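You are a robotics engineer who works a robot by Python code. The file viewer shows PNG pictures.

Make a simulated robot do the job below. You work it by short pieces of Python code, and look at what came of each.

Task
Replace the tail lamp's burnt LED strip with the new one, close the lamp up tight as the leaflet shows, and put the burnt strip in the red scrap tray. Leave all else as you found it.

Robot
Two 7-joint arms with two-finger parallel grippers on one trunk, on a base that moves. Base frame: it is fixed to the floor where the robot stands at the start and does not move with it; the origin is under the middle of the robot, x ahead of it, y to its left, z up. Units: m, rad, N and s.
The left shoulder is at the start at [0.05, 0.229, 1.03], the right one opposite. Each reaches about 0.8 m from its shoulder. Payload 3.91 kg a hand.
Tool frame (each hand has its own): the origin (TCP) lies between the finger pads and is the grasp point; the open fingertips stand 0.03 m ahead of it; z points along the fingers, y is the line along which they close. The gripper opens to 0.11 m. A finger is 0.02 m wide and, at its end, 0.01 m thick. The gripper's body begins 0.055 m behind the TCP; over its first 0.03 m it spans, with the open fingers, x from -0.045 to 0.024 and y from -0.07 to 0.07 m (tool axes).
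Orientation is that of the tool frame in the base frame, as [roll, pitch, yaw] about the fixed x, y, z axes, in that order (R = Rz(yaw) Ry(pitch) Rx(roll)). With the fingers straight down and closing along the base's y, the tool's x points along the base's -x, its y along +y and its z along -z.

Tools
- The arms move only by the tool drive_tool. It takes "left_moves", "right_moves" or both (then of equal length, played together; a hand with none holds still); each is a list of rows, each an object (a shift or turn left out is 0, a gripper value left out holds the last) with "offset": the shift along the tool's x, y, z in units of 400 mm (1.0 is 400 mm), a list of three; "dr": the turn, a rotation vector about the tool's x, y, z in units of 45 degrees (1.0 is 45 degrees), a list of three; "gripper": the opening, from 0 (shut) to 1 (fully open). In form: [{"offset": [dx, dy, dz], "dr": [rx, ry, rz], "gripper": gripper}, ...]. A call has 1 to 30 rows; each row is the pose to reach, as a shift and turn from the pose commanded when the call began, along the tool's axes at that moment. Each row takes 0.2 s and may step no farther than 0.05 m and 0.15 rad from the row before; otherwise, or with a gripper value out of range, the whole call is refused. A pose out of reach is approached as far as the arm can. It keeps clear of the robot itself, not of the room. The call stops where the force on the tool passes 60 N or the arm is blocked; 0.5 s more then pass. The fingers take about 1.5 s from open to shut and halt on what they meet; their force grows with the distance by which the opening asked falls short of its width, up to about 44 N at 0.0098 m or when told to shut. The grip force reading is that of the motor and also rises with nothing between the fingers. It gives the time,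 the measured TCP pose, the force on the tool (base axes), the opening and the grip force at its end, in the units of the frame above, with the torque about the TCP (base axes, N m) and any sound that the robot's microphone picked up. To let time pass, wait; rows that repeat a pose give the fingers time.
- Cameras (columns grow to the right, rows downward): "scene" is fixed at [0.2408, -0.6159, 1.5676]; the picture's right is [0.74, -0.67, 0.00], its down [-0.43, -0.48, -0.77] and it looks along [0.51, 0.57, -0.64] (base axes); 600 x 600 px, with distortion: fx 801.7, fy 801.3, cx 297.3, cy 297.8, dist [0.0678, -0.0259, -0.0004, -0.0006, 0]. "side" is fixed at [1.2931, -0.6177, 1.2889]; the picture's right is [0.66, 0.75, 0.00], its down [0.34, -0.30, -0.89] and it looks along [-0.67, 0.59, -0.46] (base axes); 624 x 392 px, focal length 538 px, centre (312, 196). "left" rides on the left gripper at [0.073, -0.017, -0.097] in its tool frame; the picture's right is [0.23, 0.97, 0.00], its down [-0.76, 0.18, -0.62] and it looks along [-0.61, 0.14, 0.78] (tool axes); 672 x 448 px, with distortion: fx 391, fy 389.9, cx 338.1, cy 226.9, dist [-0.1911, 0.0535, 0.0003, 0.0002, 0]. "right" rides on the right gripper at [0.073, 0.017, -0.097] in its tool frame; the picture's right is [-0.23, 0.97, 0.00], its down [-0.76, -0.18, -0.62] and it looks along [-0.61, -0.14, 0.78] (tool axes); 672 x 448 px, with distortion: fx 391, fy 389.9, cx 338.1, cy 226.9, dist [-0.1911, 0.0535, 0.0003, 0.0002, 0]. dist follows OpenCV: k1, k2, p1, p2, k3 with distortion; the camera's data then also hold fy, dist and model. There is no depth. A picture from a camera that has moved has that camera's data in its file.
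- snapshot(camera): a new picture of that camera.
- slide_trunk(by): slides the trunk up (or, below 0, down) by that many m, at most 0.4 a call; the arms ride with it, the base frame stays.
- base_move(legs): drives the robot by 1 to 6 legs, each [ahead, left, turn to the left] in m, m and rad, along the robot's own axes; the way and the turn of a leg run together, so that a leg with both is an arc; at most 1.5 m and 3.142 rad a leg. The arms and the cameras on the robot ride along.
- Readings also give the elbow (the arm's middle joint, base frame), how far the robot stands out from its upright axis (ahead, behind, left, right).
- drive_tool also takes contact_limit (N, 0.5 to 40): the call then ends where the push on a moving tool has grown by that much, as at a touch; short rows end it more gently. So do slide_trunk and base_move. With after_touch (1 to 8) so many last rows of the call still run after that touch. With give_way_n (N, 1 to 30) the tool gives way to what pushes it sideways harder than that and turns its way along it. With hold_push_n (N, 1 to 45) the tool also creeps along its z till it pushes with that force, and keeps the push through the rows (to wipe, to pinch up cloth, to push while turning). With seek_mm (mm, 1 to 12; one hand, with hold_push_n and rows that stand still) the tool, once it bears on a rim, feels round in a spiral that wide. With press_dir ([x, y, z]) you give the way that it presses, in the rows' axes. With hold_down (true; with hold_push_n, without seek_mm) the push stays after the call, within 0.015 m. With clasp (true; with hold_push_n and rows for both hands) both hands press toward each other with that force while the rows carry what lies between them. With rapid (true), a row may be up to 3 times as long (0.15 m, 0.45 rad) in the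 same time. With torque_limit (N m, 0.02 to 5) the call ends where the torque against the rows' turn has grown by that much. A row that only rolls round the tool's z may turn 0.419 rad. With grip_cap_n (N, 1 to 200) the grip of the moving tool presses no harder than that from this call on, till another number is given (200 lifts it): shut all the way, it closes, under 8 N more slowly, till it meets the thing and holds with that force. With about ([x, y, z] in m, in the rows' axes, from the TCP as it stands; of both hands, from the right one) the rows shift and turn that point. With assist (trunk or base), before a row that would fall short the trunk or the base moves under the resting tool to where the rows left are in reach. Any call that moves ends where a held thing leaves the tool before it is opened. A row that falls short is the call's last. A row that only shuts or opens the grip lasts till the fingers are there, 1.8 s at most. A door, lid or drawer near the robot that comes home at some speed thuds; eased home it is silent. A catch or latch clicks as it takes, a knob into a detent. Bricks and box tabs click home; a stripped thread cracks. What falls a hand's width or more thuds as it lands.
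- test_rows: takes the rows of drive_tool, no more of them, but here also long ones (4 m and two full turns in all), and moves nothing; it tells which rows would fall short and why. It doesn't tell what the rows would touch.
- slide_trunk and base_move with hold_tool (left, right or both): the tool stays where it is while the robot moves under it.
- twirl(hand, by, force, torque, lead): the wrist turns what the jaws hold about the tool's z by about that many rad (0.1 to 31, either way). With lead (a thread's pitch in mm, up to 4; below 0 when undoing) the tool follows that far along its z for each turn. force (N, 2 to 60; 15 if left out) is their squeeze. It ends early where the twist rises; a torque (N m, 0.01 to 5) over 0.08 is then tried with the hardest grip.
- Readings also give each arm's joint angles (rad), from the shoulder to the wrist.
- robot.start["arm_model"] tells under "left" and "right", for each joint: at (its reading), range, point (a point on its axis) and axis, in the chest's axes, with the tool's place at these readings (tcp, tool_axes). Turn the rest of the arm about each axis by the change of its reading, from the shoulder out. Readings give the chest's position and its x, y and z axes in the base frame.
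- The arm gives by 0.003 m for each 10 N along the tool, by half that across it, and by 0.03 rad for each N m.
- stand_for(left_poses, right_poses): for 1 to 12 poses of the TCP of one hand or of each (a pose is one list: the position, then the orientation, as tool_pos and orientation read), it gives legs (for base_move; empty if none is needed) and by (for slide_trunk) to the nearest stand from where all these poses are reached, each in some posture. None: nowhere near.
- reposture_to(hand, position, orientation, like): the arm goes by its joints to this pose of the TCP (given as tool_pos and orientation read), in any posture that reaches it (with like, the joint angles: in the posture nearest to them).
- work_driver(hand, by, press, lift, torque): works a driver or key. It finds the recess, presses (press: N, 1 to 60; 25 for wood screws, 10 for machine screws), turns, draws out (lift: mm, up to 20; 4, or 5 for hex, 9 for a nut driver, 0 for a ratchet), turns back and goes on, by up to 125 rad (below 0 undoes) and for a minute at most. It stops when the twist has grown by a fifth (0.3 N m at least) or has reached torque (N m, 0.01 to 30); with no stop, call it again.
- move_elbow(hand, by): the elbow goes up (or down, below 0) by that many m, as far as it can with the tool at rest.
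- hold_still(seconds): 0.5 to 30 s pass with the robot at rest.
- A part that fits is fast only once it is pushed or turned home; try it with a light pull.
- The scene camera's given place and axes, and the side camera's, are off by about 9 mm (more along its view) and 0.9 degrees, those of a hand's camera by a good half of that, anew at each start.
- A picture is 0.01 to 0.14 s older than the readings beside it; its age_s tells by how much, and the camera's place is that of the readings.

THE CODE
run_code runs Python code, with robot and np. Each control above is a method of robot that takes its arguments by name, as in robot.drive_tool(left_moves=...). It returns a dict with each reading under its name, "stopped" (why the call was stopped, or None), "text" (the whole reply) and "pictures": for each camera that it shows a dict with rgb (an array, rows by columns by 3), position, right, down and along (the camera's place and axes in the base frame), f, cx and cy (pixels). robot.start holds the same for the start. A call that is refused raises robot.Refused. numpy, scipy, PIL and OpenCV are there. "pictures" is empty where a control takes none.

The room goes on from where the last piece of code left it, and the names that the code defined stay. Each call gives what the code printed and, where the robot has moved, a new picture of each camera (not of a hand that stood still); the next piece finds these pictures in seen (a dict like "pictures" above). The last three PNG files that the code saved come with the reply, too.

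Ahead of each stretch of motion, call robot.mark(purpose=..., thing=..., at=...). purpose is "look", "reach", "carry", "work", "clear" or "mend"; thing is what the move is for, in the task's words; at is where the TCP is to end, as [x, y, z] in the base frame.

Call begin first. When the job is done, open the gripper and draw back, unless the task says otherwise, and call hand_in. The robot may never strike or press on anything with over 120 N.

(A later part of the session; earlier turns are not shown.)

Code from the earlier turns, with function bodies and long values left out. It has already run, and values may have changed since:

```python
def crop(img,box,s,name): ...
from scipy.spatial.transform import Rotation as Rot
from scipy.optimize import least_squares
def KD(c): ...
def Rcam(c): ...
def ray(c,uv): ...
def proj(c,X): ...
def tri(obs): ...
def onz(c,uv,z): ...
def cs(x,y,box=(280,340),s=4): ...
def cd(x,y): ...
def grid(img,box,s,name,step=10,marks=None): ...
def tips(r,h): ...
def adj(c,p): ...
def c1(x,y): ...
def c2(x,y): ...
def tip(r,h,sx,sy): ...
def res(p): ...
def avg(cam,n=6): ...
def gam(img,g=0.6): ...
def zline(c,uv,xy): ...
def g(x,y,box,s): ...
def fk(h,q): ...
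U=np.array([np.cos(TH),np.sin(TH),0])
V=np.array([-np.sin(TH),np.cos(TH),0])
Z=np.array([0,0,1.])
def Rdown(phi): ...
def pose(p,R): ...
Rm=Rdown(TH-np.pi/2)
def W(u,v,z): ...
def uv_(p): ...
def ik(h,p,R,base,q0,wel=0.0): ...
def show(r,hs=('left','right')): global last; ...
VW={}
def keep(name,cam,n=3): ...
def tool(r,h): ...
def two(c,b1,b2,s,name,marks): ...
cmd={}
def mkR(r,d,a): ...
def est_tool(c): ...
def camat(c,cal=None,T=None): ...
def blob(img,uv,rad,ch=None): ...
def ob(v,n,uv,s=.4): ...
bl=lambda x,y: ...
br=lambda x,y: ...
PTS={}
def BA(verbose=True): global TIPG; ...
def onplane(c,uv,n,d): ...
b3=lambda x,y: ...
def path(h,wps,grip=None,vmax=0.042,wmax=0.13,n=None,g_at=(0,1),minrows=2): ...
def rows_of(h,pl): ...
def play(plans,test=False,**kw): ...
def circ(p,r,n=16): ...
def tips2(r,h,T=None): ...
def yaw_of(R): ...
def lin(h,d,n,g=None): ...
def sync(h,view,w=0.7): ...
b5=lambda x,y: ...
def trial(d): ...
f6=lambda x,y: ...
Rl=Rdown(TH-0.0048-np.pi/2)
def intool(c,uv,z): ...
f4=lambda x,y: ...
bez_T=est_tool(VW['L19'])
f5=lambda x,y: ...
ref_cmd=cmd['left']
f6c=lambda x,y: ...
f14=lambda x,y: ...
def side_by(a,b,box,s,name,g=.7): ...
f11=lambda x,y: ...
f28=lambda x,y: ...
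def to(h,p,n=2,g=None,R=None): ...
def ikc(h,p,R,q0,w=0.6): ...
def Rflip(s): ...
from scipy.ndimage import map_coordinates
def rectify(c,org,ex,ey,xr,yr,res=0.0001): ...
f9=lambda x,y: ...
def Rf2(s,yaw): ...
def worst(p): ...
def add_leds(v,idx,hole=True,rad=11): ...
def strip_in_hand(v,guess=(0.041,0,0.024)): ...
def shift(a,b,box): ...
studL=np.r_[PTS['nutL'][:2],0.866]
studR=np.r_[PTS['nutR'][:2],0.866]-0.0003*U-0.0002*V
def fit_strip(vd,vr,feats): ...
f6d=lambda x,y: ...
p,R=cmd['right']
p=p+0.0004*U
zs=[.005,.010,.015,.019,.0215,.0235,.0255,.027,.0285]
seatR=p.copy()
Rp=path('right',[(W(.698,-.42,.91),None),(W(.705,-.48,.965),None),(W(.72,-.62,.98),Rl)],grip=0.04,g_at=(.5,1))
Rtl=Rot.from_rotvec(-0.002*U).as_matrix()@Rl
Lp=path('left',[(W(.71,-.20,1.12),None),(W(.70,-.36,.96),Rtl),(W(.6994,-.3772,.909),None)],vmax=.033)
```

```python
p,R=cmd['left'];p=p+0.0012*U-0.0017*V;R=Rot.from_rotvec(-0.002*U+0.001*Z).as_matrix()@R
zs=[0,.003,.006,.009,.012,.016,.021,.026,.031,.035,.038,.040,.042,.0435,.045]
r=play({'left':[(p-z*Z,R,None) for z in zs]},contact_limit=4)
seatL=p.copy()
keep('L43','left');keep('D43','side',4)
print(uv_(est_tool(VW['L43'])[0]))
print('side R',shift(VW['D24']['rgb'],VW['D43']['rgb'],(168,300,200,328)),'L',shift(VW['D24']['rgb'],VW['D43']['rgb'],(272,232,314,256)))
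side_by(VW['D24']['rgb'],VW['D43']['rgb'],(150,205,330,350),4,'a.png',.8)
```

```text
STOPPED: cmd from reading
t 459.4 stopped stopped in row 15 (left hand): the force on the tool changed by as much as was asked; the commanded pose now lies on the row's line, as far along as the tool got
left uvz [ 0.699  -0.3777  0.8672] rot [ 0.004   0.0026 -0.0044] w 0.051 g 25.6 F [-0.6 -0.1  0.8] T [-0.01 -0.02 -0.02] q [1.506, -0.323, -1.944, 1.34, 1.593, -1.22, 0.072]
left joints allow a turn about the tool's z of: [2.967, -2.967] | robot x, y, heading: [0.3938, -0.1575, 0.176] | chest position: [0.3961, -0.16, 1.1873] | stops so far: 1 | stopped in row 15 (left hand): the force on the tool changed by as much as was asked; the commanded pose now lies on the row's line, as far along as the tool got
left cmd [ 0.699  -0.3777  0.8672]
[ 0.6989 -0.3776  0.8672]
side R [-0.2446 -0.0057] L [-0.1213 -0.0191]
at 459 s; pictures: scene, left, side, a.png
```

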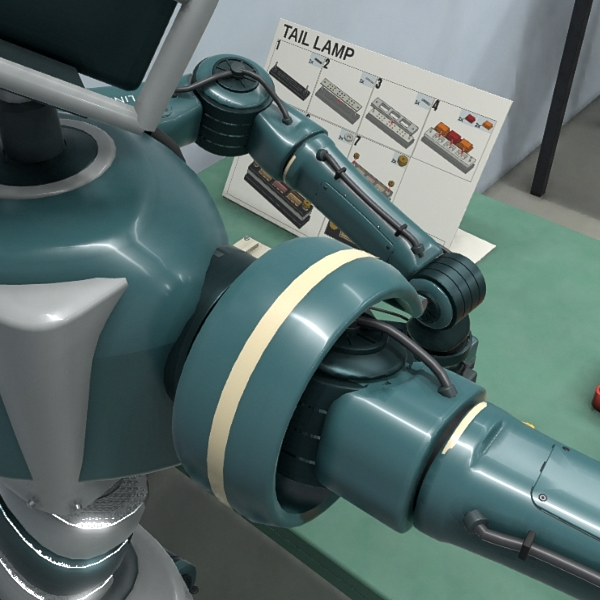

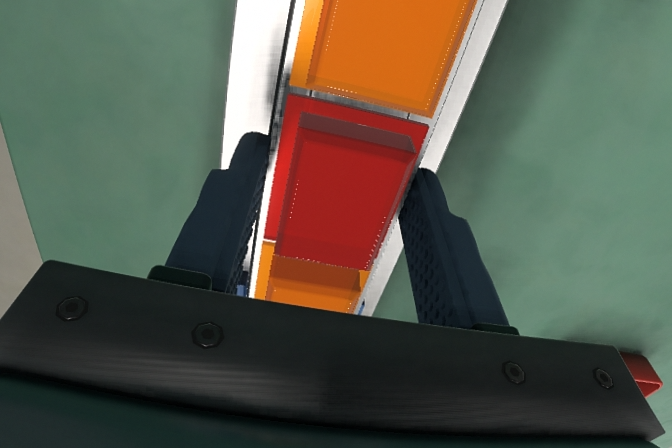

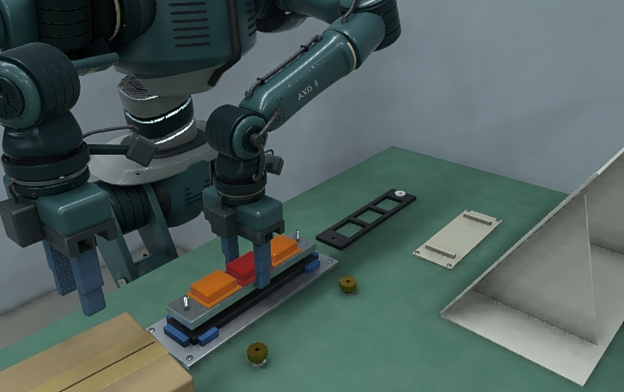

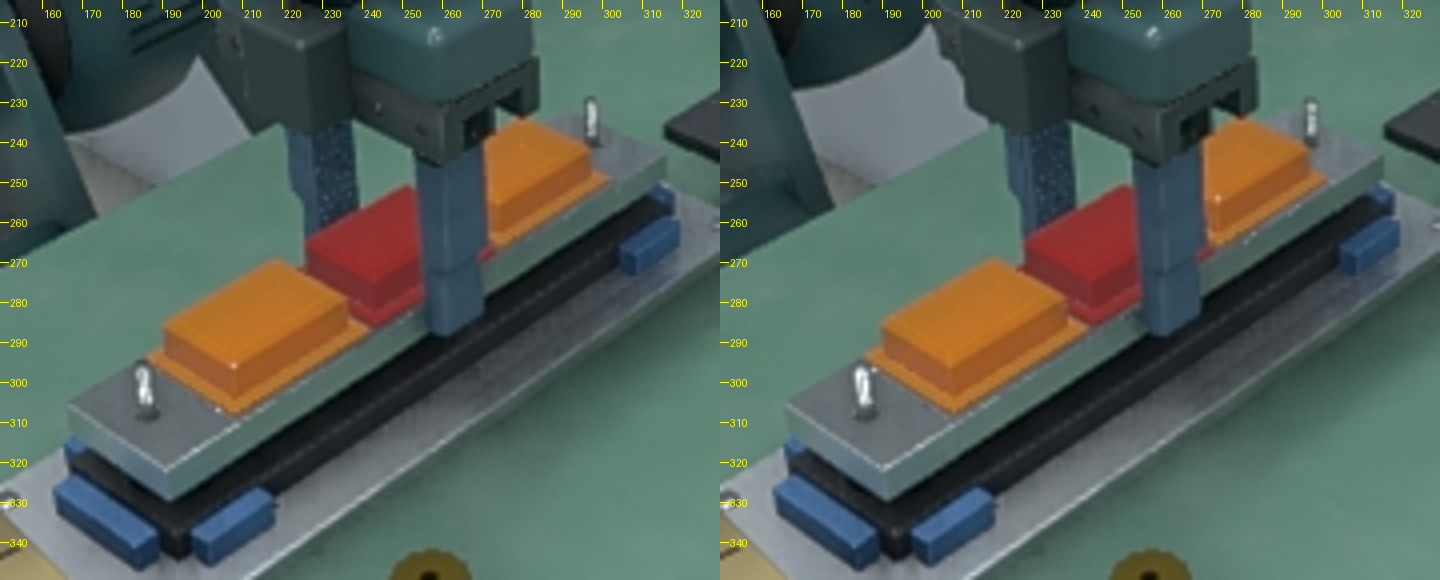

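```python
cmd['left']=(W(.699,-.3776,.8668),Rot.from_rotvec(0.003*V-0.001*U).as_matrix()@Rl)
robot.mark(purpose='clear',thing="tail lamp's reflector with its lenses",at=list(map(float,W(.699,-.33,.915))))
r=play({'left':[(cmd['left'][0],cmd['left'][1],0.072/0.11)]})
keep('L44','left')
bp=est_tool(VW['L22'])[0]*.5+est_tool(VW['L21'])[0]*.5;print(uv_(bp))
robot.mark(purpose='reach',thing="tail lamp's bezel",at=list(map(float,bp)))
pl=path('left',[(W(.699,-.374,.90),None),(W(.699,-.33,.915),Rl),(W(.6995,-.14,.915),None),(bp+0.045*Z-0.004*V,None),(bp+0.0015*Z,None)],vmax=.04)
r=play({'left':pl});print(uv_(np.array(r['left_elbow'])))
keep('L45','left');keep('D45','side')
print(uv_(est_tool(VW['L45'])[0]))
side_by(VW['L22']['rgb'],VW['L45']['rgb'],(210,0,500,320),2.4,'a.png',.6)
```

```text
t 460.2 stopped None
left uvz [ 0.699  -0.3777  0.8672] rot [ 0.004   0.0026 -0.0044] w 0.072 g 0.0 F [-0.7  0.8  1. ] T [-0.02  0.03 -0.02] q [1.506, -0.323, -1.944, 1.34, 1.593, -1.22, 0.072]
left joints allow a turn about the tool's z of: [2.967, -2.967] | robot x, y, heading: [0.3938, -0.1574, 0.176] | chest position: [0.3961, -0.1599, 1.1873] | stops so far: 1
left cmd [ 0.699  -0.3776  0.8668]
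[ 0.6999 -0.0707  0.831 ]
t 463.0 stopped None
left uvz [ 0.6987 -0.0679  0.8343] rot [ 0.005  -0.0026 -0.0084] w 0.072 g 0.1 F [-0.3 -0.2  0.4] T [ 0.02 -0.01  0.  ] q [1.585, 0.625, -2.183, 2.093, 1.248, -1.052, -0.051]
left joints allow a turn about the tool's z of: [2.967, -3.142] | robot x, y, heading: [0.3938, -0.1574, 0.176] | chest position: [0.3961, -0.1599, 1.1869] | stops so far: 1
left cmd [ 0.6999 -0.0707  0.8325]
[0.6715 0.1898 1.1772]
[ 0.6987 -0.0678  0.8348]
at 463 s; pictures: scene, left, side, a.png
```

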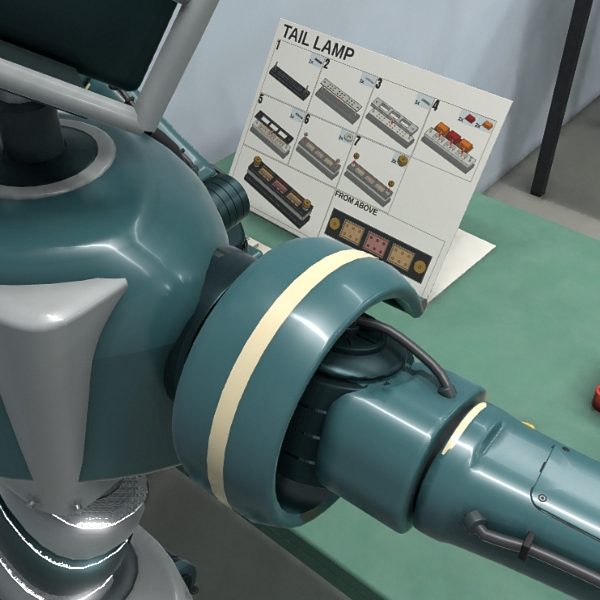

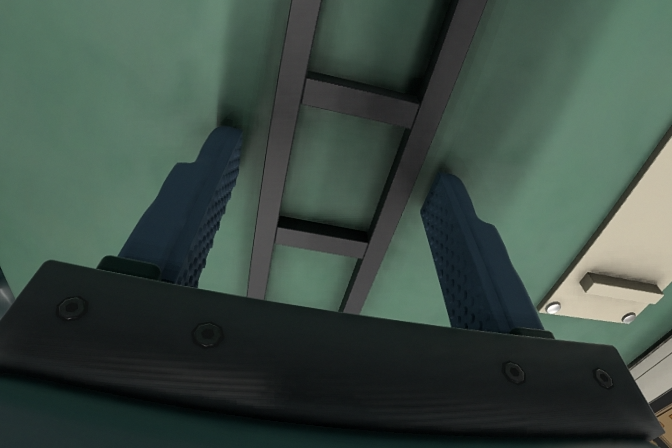

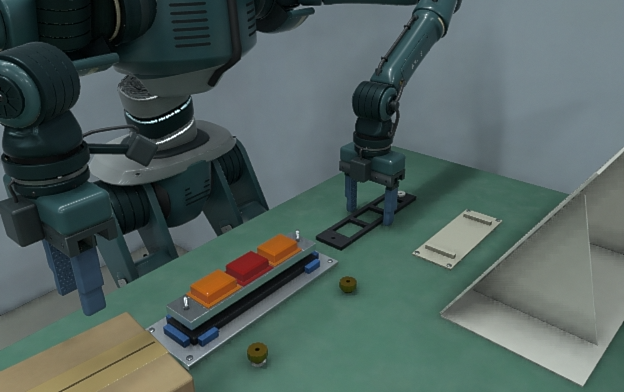

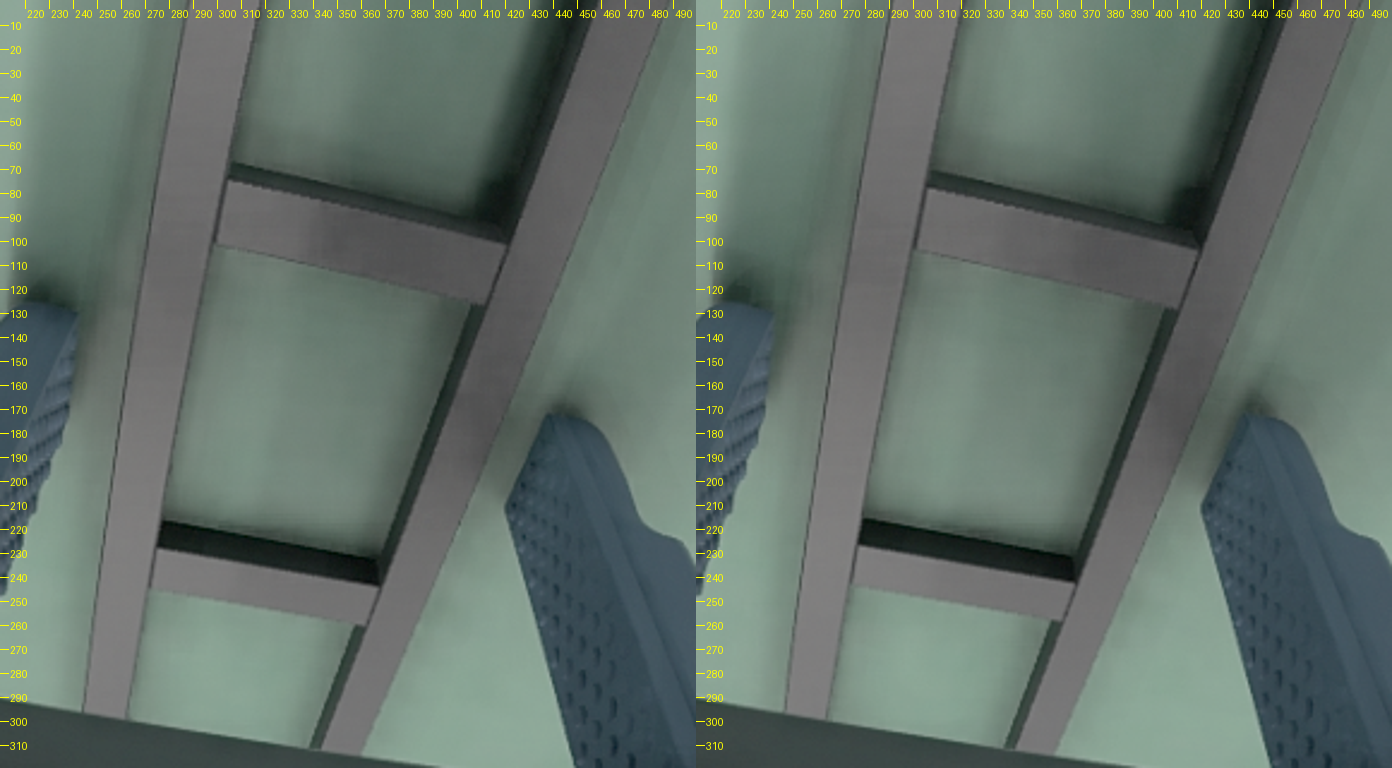

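```python
from scipy.ndimage import gaussian_filter
def plane_fit(va,vb,z,region,chan=None,dof=(0,1,2,5),sig=(3,1.2)):
    I=(np.zeros(3),np.eye(3));ca=camat(VW[va],T=I);cb=camat(VW[vb],T=I)
    pts=np.array([[x,y,z] for x in np.arange(*region[0],.0005) for y in np.arange(*region[1],.0005)])
    ua=proj(ca,pts);p=np.zeros(6);dof=list(dof)
    ch=chan or (lambda im:im.astype(float).mean(2))
    for s_ in sig:
        A=gaussian_filter(ch(VW[va]['rgb']),s_);B=gaussian_filter(ch(VW[vb]['rgb']),s_);t=map_coordinates(A,ua.T[::-1],order=1)
        def f(x):
            q=np.zeros(6);q[dof]=x[:-2]*1e-3;ub=proj(cb,Rot.from_rotvec(q[3:]).apply(pts-[0,0,z])+[0,0,z]+q[:3])
            return map_coordinates(B,ub.T[::-1],order=1)*x[-2]+x[-1]-t
        x0=np.r_[p[dof]*1e3,1,0]
        s=least_squares(f,x0,loss='soft_l1',f_scale=4,jac=lambda x:np.array([(f(x+e*.05)-f(x-e*.05))/.1 for e in np.eye(len(x))]).T);p[dof]=s.x[:-2]*1e-3
    return p
gr=lambda im:im[...,1].astype(float)-im[...,0]
d_=plane_fit('L22','L45',0.0237,((-.045,.045),(-.030,.030)),gr);print(d_)
print(plane_fit('L21','L22',0.0237,((-.045,.045),(-.024,.024)),gr),plane_fit('L20','L21',0.0237,((-.045,.045),(-.024,.024)),lambda im:im.astype(float).max(2)))
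```

```text
[-0.002   0.0007  0.0033  0.      0.     -0.0007]
[ 0.0001 -0.     -0.0002  0.      0.      0.0003] [ 0.0012 -0.0028  0.0005  0.      0.     -0.0674]
at 463 s; pictures: none, as the robot has not moved
```

```python
pl=lin('left',-0.002*V+0.0007*U-0.0029*Z,2,0.062/0.11);pl+=[(pl[-1][0],pl[-1][1],0.0)]
r=play({'left':pl},grip_cap_n=25)
keep('L46','left');d_=plane_fit('L21','L46',0.0237,((-.045,.045),(-.024,.024)),gr);print('in hand vs before',d_,uv_(est_tool(VW['L46'])[0]))
assert r['left_width']>0.053
off=est_tool(VW['L46'])[0]-cmd['left'][0];print(uv_(off))
tgt=est_tool(VW['L20'])[0]*.5+(bez_T[0]+0.028*Z)*.5-0.0005*U-Rl@d_[:3]-off*0.7-0.002*Z;print(uv_(tgt))
robot.mark(purpose='carry',thing="tail lamp's bezel",at=list(map(float,bez_T[0])))
p0=cmd['left'][0]
pl=path('left',[(p0+0.05*Z-0.004*V,None),(np.r_[(p0-0.06*V)[:2],.912],None),(np.r_[(tgt+0.05*V)[:2],.912],None),(tgt,None)],vmax=.028)
r=play({'left':pl})
keep('L47','left');keep('D47','side',5)
print(uv_(est_tool(VW['L47'])[0]),uv_(est_tool(VW['L20'])[0]))
side_by(VW['D20']['rgb'],VW['D47']['rgb'],(150,195,330,350),4,'a.png',.8)
side_by(VW['L20']['rgb'],VW['L47']['rgb'],(210,0,500,320),2.4,'b.png',.8)
```

```text
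t 464.2 stopped None
left uvz [ 0.7014 -0.0709  0.8304] rot [ 0.005  -0.0006 -0.0064] w 0.0553 g 15.4 F [-0.9 -0.1  0. ] T [0.03 0.02 0.03] q [1.576, 0.613, -2.18, 2.077, 1.25, -1.051, -0.051]
left joints allow a turn about the tool's z of: [2.967, -3.142] | robot x, y, heading: [0.3938, -0.1574, 0.176] | chest position: [0.3962, -0.1599, 1.1869] | stops so far: 1
left cmd [ 0.7006 -0.0727  0.8296]
in hand vs before [0.0005 0.     0.0004 0.     0.     0.0008] [ 0.7014 -0.0712  0.8312]
[0.0008 0.0015 0.0016]
[ 0.6975 -0.3782  0.9038]
t 467.9 stopped None
left uvz [ 0.6947 -0.3784  0.9041] rot [ 0.005  -0.0006 -0.0084] w 0.0552 g 25.5 F [ 0.7 -0.6 -0.1] T [ 0.    0.   -0.02] q [1.574, -0.304, -1.876, 1.395, 1.628, -1.272, 0.089]
left joints allow a turn about the tool's z of: [2.967, -2.967] | robot x, y, heading: [0.3938, -0.1574, 0.176] | chest position: [0.3962, -0.16, 1.1868] | stops so far: 1
left cmd [ 0.6975 -0.3782  0.9038]
[ 0.696  -0.3783  0.9038] [ 0.6986 -0.3763  0.9065]
at 468 s; pictures: scene, left, side, a.png, b.png
```

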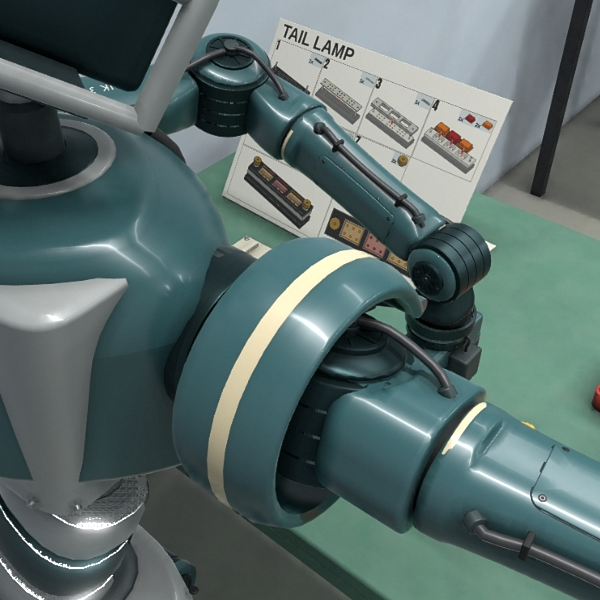

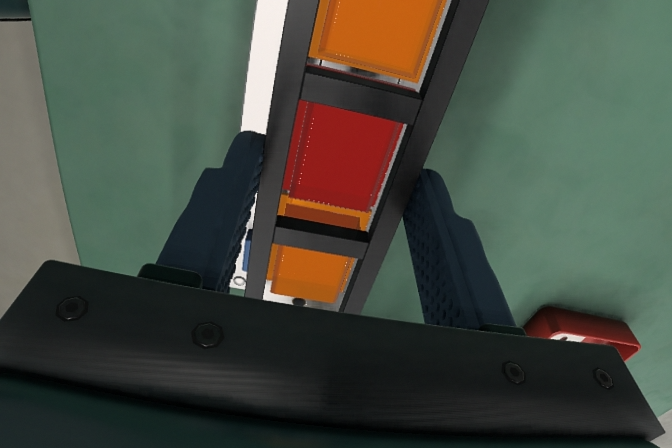

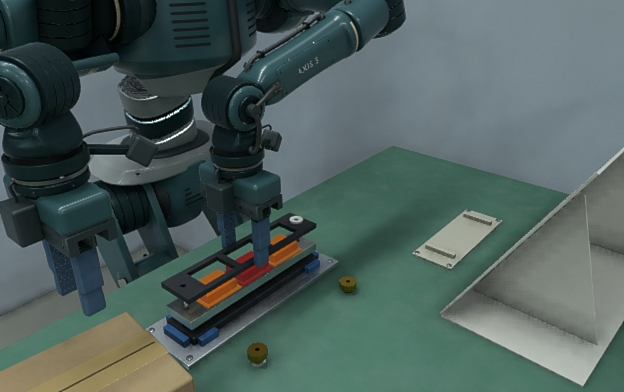

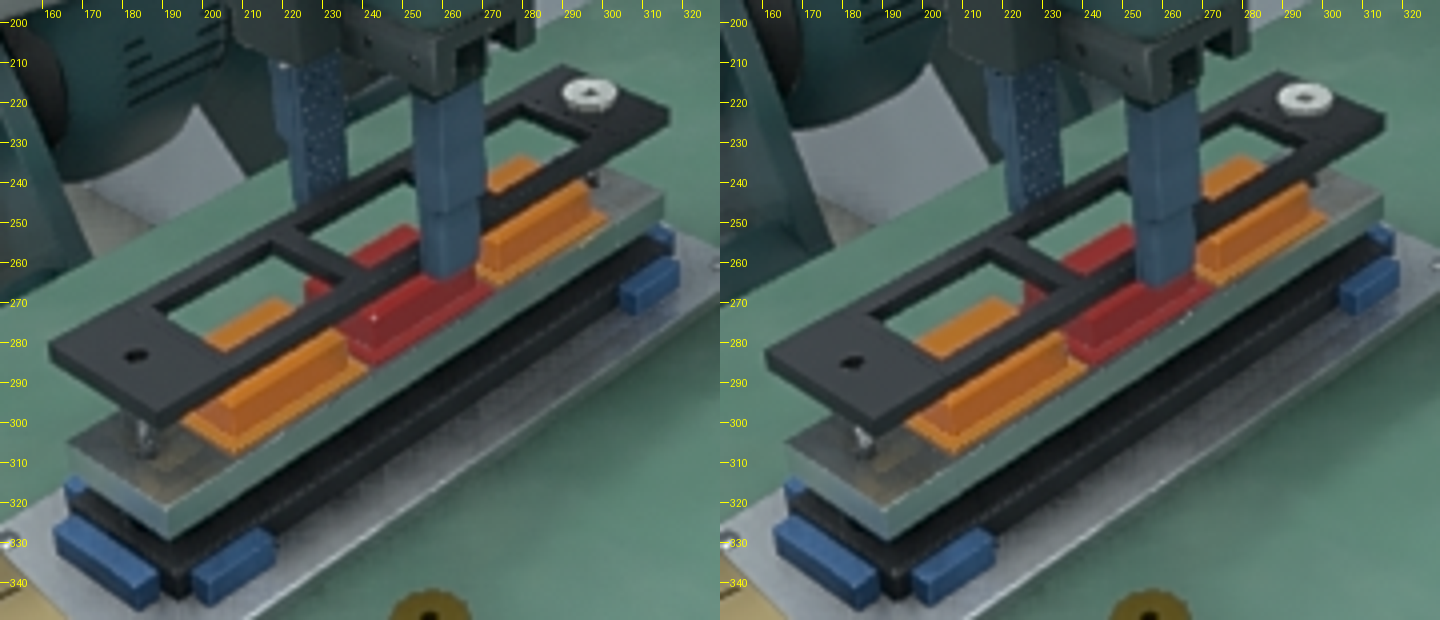

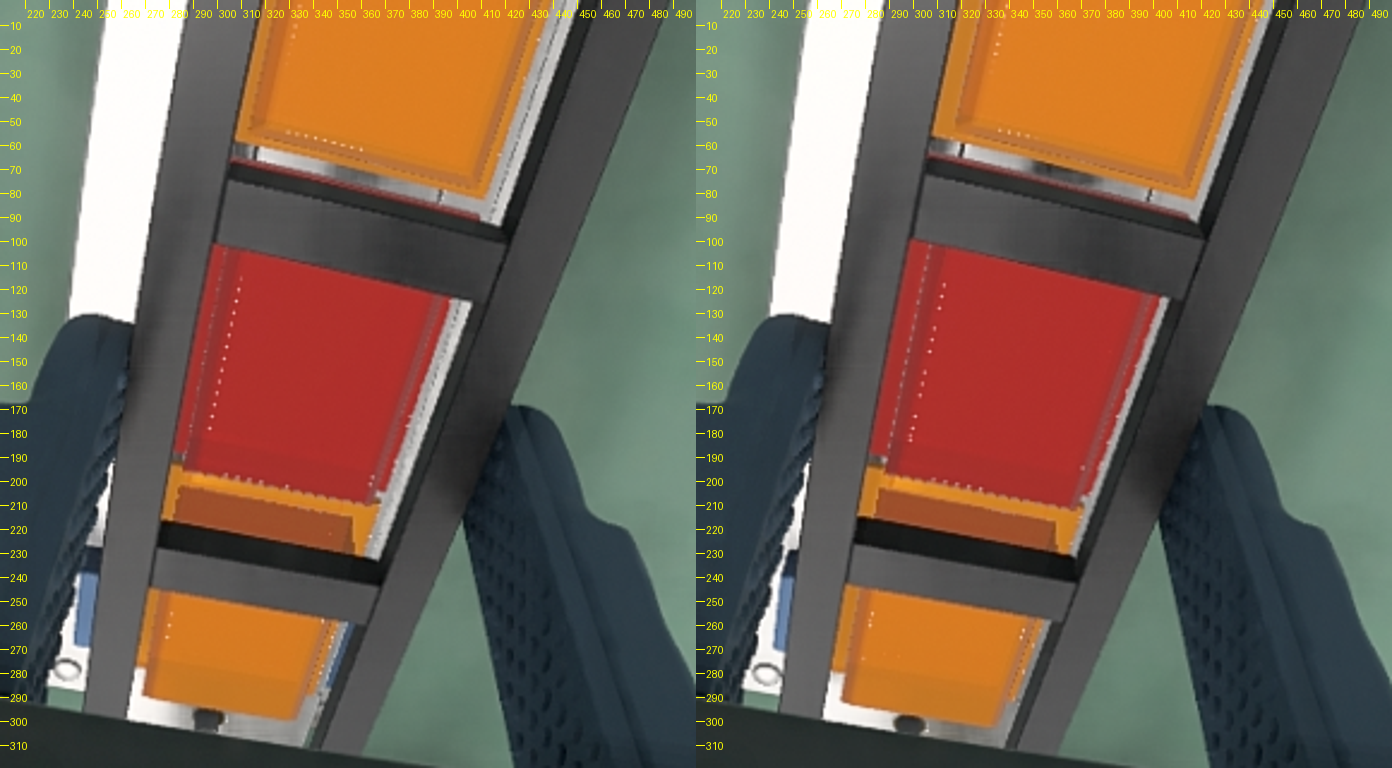

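```python
f24=lambda x,y:cs(x,y,(210,0),2.4)
I=(np.zeros(3),np.eye(3))
def tl(v,uv,z): return onz(camat(VW[v],T=I),uv,z)
for a,b in[((489,199),(502,199)),((296,720),(308,727)),((144,698),(147,702)),((370,503),(381,508)),((186,473),(192,473))]:
    print((tl('L47',f24(*b),.9038-.859)-tl('L20',f24(*a),.9065-.859))*1000)
d=camat(VW['D47'])
for n,box,st in[('R',(174,276,192,291),studR),('L',(287,211,308,225),studL)]:
    s_=shift(VW['D20']['rgb'],VW['D47']['rgb'],box);print(n,s_)
hr=blob(VW['D47']['rgb'],(182.7,284.6),4.5);print(hr,uv_(onz(d,hr,.9038-.0241)-studR),uv_(zline(d,hr,studR[:2])-studR))
hr0=blob(VW['D20']['rgb'],(183.7,283),4.5);print(hr0,uv_(onz(d,hr0,.9065-.0237)-studR))
side_by(VW['D20']['rgb'],VW['D47']['rgb'],(280,205,320,235),17,'a.png',1)
```

```text
[ 1.2288  1.2314 -2.7   ]
[ 1.3013  2.5518 -2.7   ]
[ 1.8946  0.8127 -2.7   ]
[ 1.2173  1.6471 -2.7   ]
[ 2.1222  1.0614 -2.7   ]
R [-0.7873  1.6739]
L [-1.1426  1.2248]
[182.6914 285.1543] [-0.0013  0.0007  0.0137] [-0.0001 -0.0001  0.0147]
[183.5578 283.5185] [0.0004 0.0011 0.0168]
at 468 s; pictures: a.png
```

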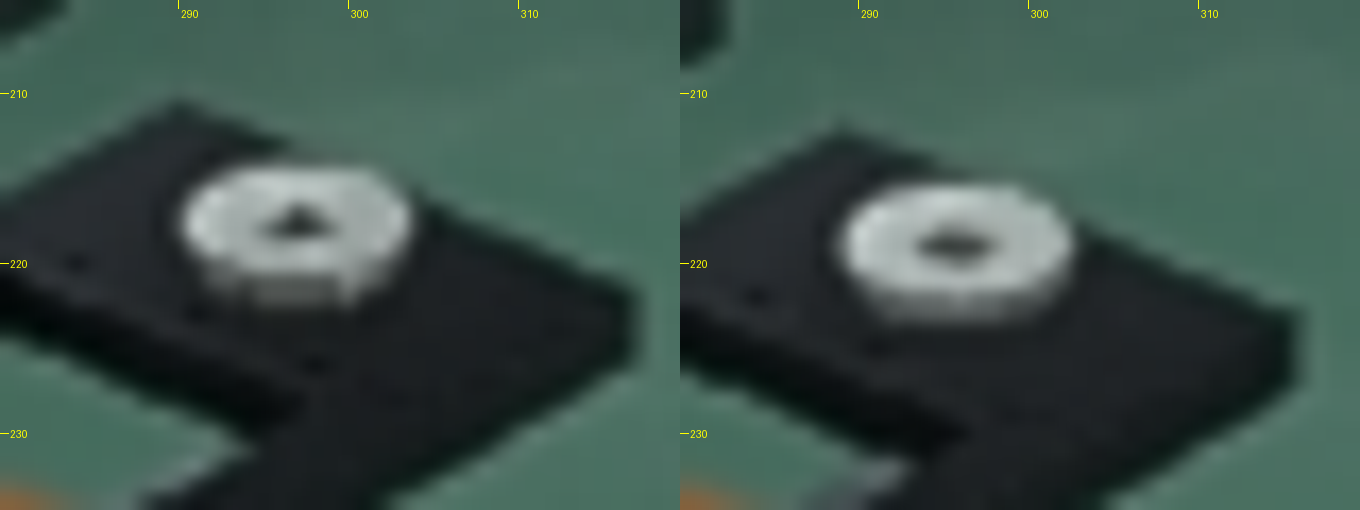

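```python
p,R=cmd['left'];p=p+0.0014*U+0.0003*V;R=Rot.from_rotvec(-0.004*Z).as_matrix()@R
zs=[.001,.004,.006,.008,.010,.012,.014,.0165,.019,.021,.023,.0245,.026,.0275]
r=play({'left':[(p-z*Z,R,None) for z in zs]},contact_limit=3.5)
seatB=p.copy()
keep('L48','left');keep('D48','side',5)
print(uv_(est_tool(VW['L48'])[0]),uv_(bez_T[0]))
side_by(VW['D19']['rgb'],VW['D48']['rgb'],(150,205,330,350),4,'a.png',.8)
side_by(VW['D19']['rgb'],VW['D48']['rgb'],(280,220,320,255),17,'b.png',1)
```

```text
STOPPED: cmd from reading
t 471.4 stopped stopped in row 14 (left hand): the force on the tool changed by as much as was asked; the commanded pose now lies on the row's line, as far along as the tool got
left uvz [ 0.6988 -0.3768  0.8783] rot [ 0.005  -0.0006 -0.0064] w 0.0552 g 26.0 F [ 0.4  0.4 -0.1] T [-0.   -0.01  0.01] q [1.522, -0.312, -1.913, 1.36, 1.593, -1.244, 0.075]
left joints allow a turn about the tool's z of: [2.967, -2.967] | robot x, y, heading: [0.3938, -0.1574, 0.176] | chest position: [0.395, -0.1594, 1.1865] | stops so far: 1 | stopped in row 14 (left hand): the force on the tool changed by as much as was asked; the commanded pose now lies on the row's line, as far along as the tool got
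left cmd [ 0.6988 -0.3768  0.8783]
[ 0.699  -0.3774  0.8793] [ 0.6986 -0.3771  0.8786]
at 471 s; pictures: scene, left, side, a.png, b.png
```

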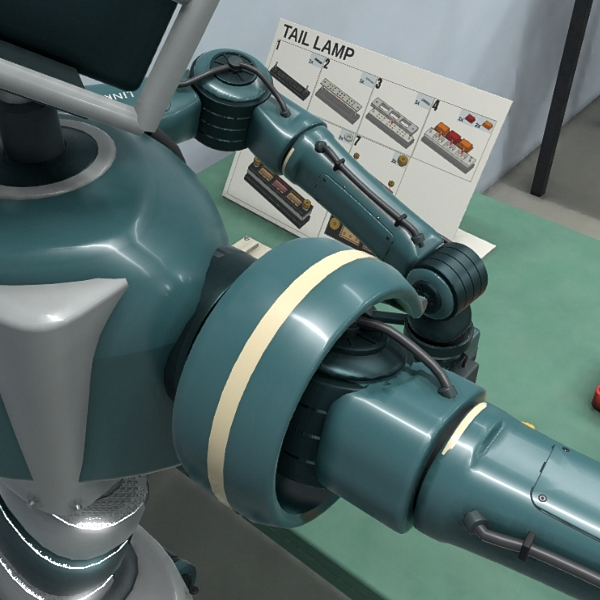

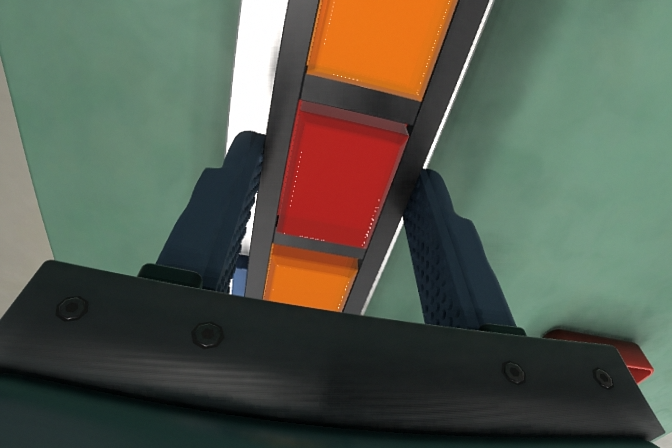

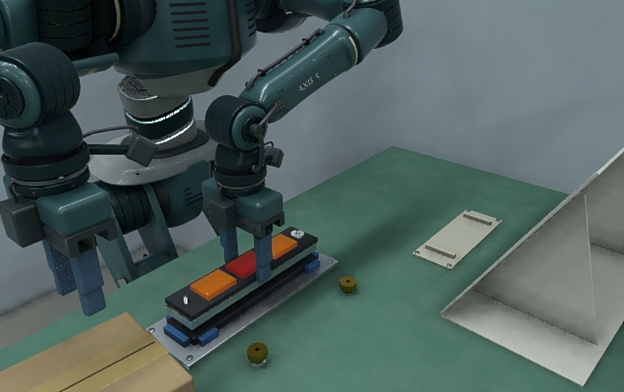

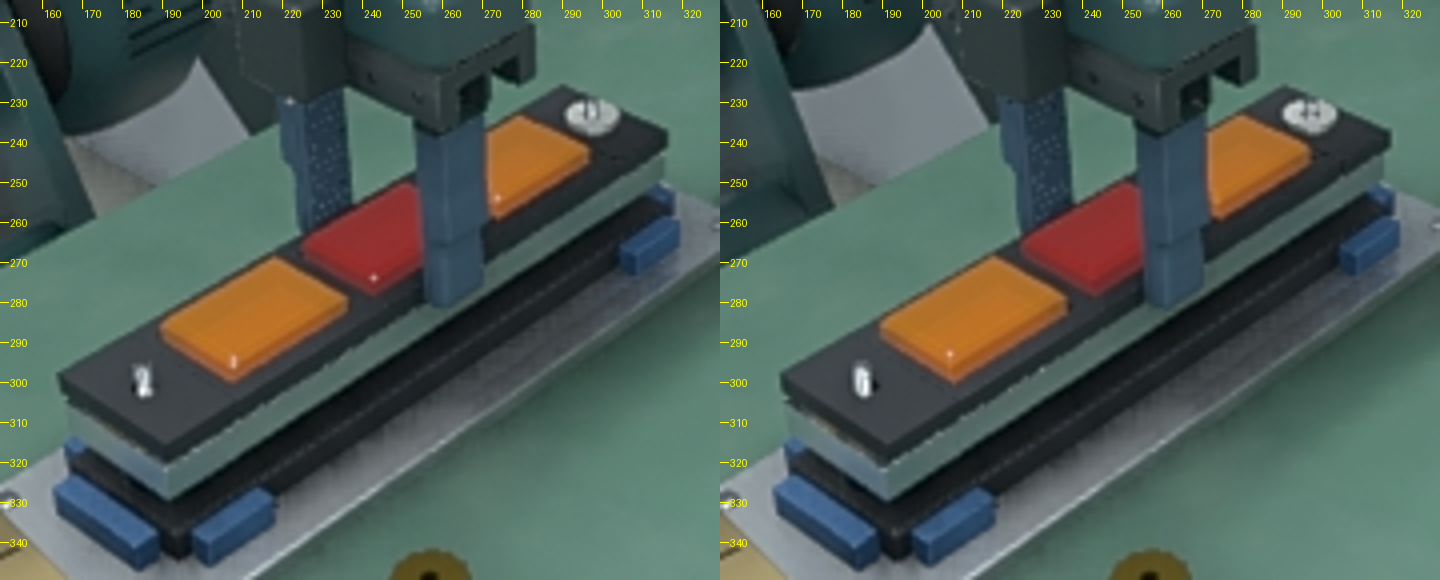

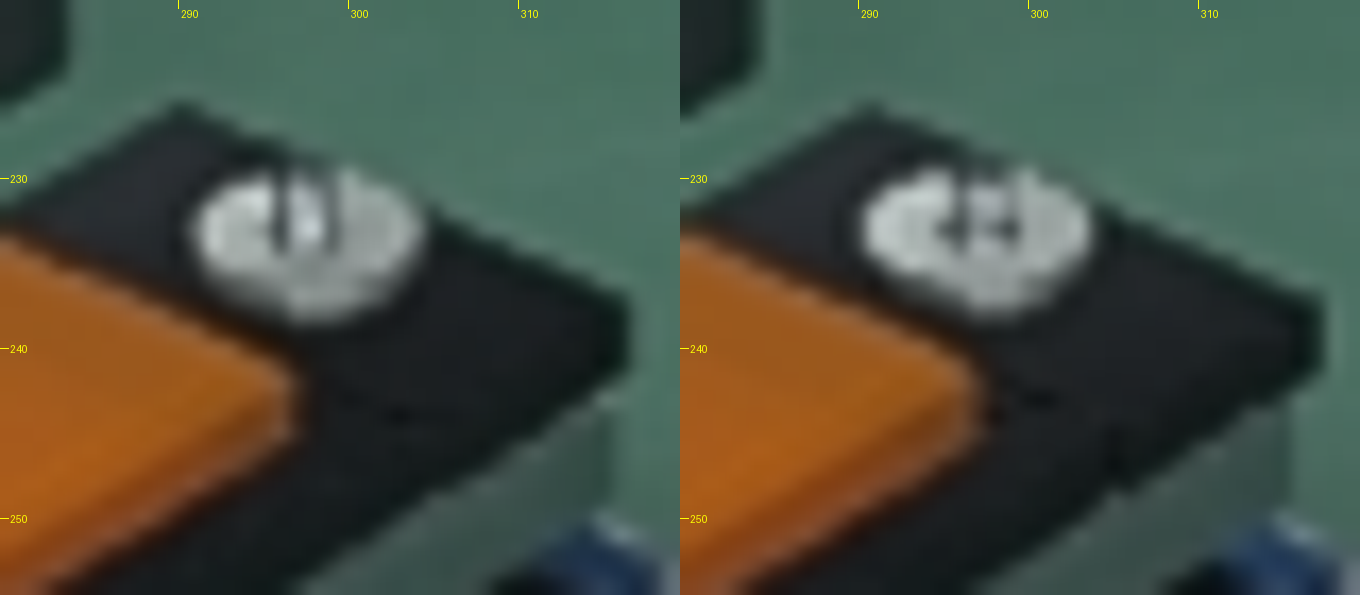

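```python
cmd['left']=(W(.6989,-.3772,.8787),cmd['left'][1])
robot.mark(purpose='clear',thing="tail lamp's bezel",at=list(map(float,W(.80,-.20,.92))))
r=play({'left':[(cmd['left'][0],cmd['left'][1],0.07/0.11)]})
robot.mark(purpose='reach',thing="tail lamp's right thumb nut and washer",at=list(map(float,W(.8004,-.4596,.839))))
Lp=path('left',[(W(.70,-.374,.915),None),(W(.735,-.30,.935),None),(W(.80,-.20,.92),Rm)],grip=0.04,g_at=(.5,1),vmax=.038)
cmd['right']=(W(.721,-.6202,.9803),Rot.from_rotvec(0.003*V).as_matrix()@Rl)
Rp=path('right',[(W(.785,-.49,.955),Rm),(W(.8004,-.4596,.90),None),(W(.8004,-.4596,.8425),None)],vmax=.035)
Rp=[(cmd['right'][0],cmd['right'][1],None)]*3+Rp
print(len(Lp),len(Rp));play({'left':Lp,'right':Rp},test=True)
r=play({'left':Lp,'right':Rp})
keep('R49','right');keep('D49','side');keep('L49','left')
c=VW['R49'];T=est_tool(c);a=blob(c['rgb'],(345,181),13);X_=onz(camat(c),a,PTS['nutRt'][2]);print(a,uv_(T[0]),uv_(X_),T[1].T@(X_-T[0]))
```

```text
t 471.9 stopped None
left uvz [ 0.6988 -0.3768  0.8782] rot [ 0.005  -0.0006 -0.0064] w 0.07 g 0.1 F [ 1.  -0.1  0. ] T [-0.02 -0.01  0.  ] q [1.522, -0.312, -1.913, 1.36, 1.595, -1.244, 0.075]
left joints allow a turn about the tool's z of: [2.967, -2.967] | robot x, y, heading: [0.3938, -0.1574, 0.176] | chest position: [0.395, -0.1594, 1.1866] | stops so far: 1
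left cmd [ 0.6989 -0.3772  0.8787]
9 13
every row is in reach
t 475.1 stopped None
left uvz [ 0.7981 -0.1986  0.9205] rot [ 0.006  -0.0046 -0.0004] w 0.0403 g 0.0 F [0.9 0.3 0.4] T [ 0.01 -0.01  0.03] q [1.639, 0.239, -1.885, 1.63, 1.616, -1.274, -0.222]
right uvz [ 0.8005 -0.4596  0.8416] rot [-0.001   0.0046 -0.0054] w 0.0397 g 0.0 F [ 0.7 -0.6  0.7] T [-0.02  0.01  0.03] q [1.119, 0.942, -1.48, 1.812, -1.894, 1.372, -0.651]
left joints allow a turn about the tool's z of: [2.618, -3.142] | right joints allow a turn about the tool's z of: [3.665, -2.269] | robot x, y, heading: [0.3938, -0.1574, 0.176] | chest position: [0.3955, -0.1585, 1.1838] | stops so far: 1
left cmd [ 0.8  -0.2   0.92]
right cmd [ 0.8004 -0.4596  0.8425]
[346.8843 176.6434] [ 0.8002 -0.4596  0.8428] [ 0.801  -0.4602  0.8179] [-0.0006  0.0009  0.0249]
at 475 s; pictures: scene, right, left, side
```

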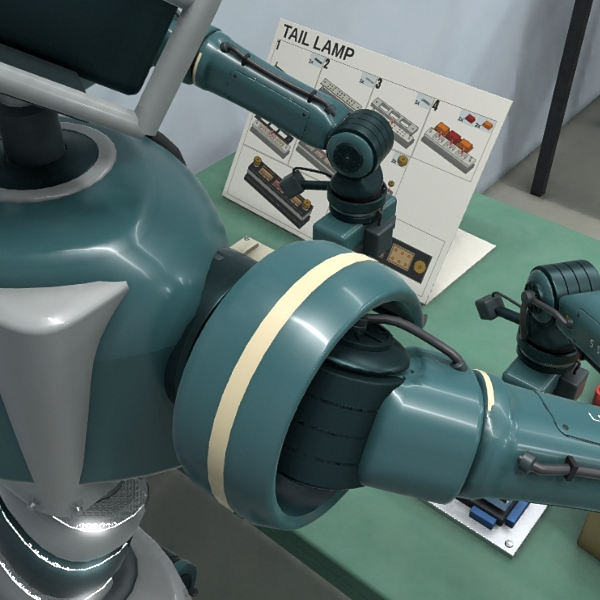

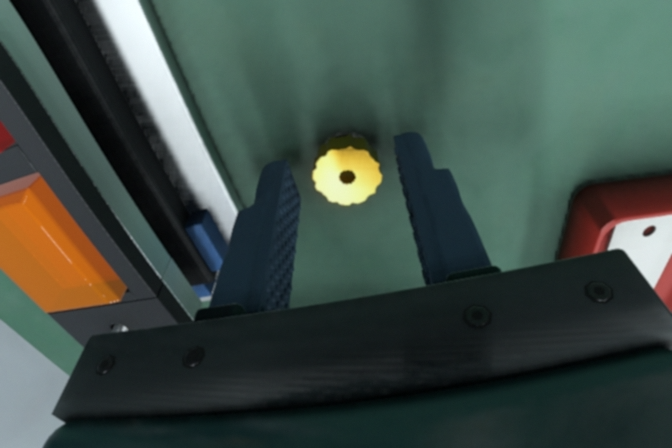

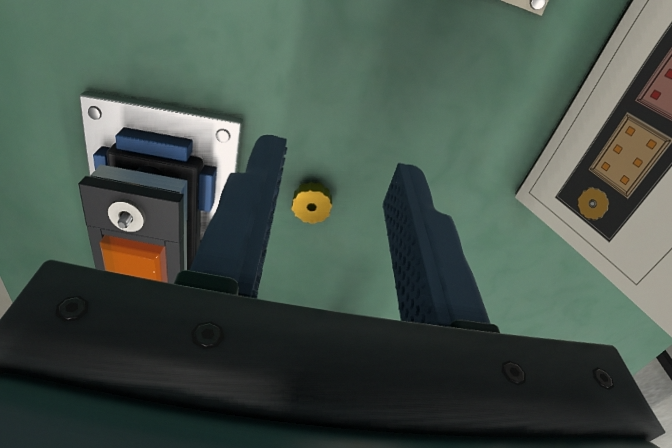

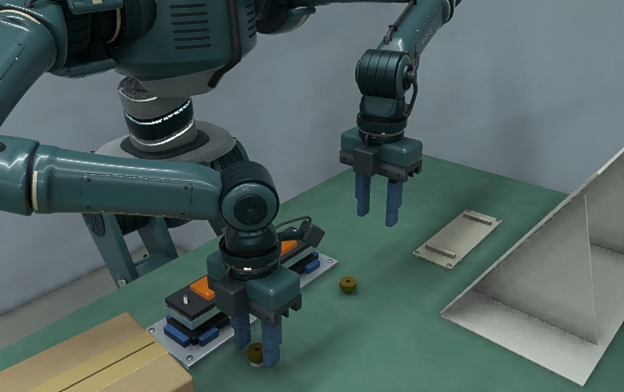

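```python
p,R=cmd['right'];p=p+0.0007*U-0.0006*V-0.003*Z;R=Rot.from_rotvec(-0.003*V).as_matrix()@R
r=play({'right':[(p,R,0.033/0.11),(p,R,0.0)]},grip_cap_n=20)
robot.mark(purpose='carry',thing="tail lamp's right thumb nut and washer",at=list(map(float,np.r_[studR[:2],.90])))
r=play({'right':lin('right',0.012*Z,3)})
keep('R50','right');keep('D50','side')
grid(gam(VW['D50']['rgb']),(225,320,295,385),12,'a.png');grid(gam(VW['R50']['rgb'],.5),(280,110,410,230),8,'b.png')
```

```text
t 476.4 stopped None
right uvz [ 0.8007 -0.4614  0.8398] rot [ 0.004  -0.0006  0.0026] w 0.025 g 16.6 F [-1.   0.7  0.1] T [-0.02  0.01 -0.02] q [1.115, 0.942, -1.48, 1.805, -1.897, 1.361, -0.667]
right joints allow a turn about the tool's z of: [4.189, -2.269] | robot x, y, heading: [0.3938, -0.1574, 0.176] | chest position: [0.3955, -0.1585, 1.1838] | stops so far: 1
right cmd [ 0.8011 -0.4602  0.8395]
t 477.3 stopped None
right uvz [ 0.8006 -0.4605  0.851 ] rot [ 0.006  -0.0026  0.0026] w 0.0251 g 17.4 F [ 0.4 -0.1 -1.2] T [ 0.01 -0.03  0.  ] q [1.131, 0.956, -1.47, 1.827, -1.883, 1.384, -0.661]
right joints allow a turn about the tool's z of: [3.665, -2.269] | robot x, y, heading: [0.3938, -0.1574, 0.176] | chest position: [0.3954, -0.1586, 1.1838] | stops so far: 1
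right cmd [ 0.8011 -0.4602  0.8515]
at 477 s; pictures: scene, right, side, a.png, b.png
```

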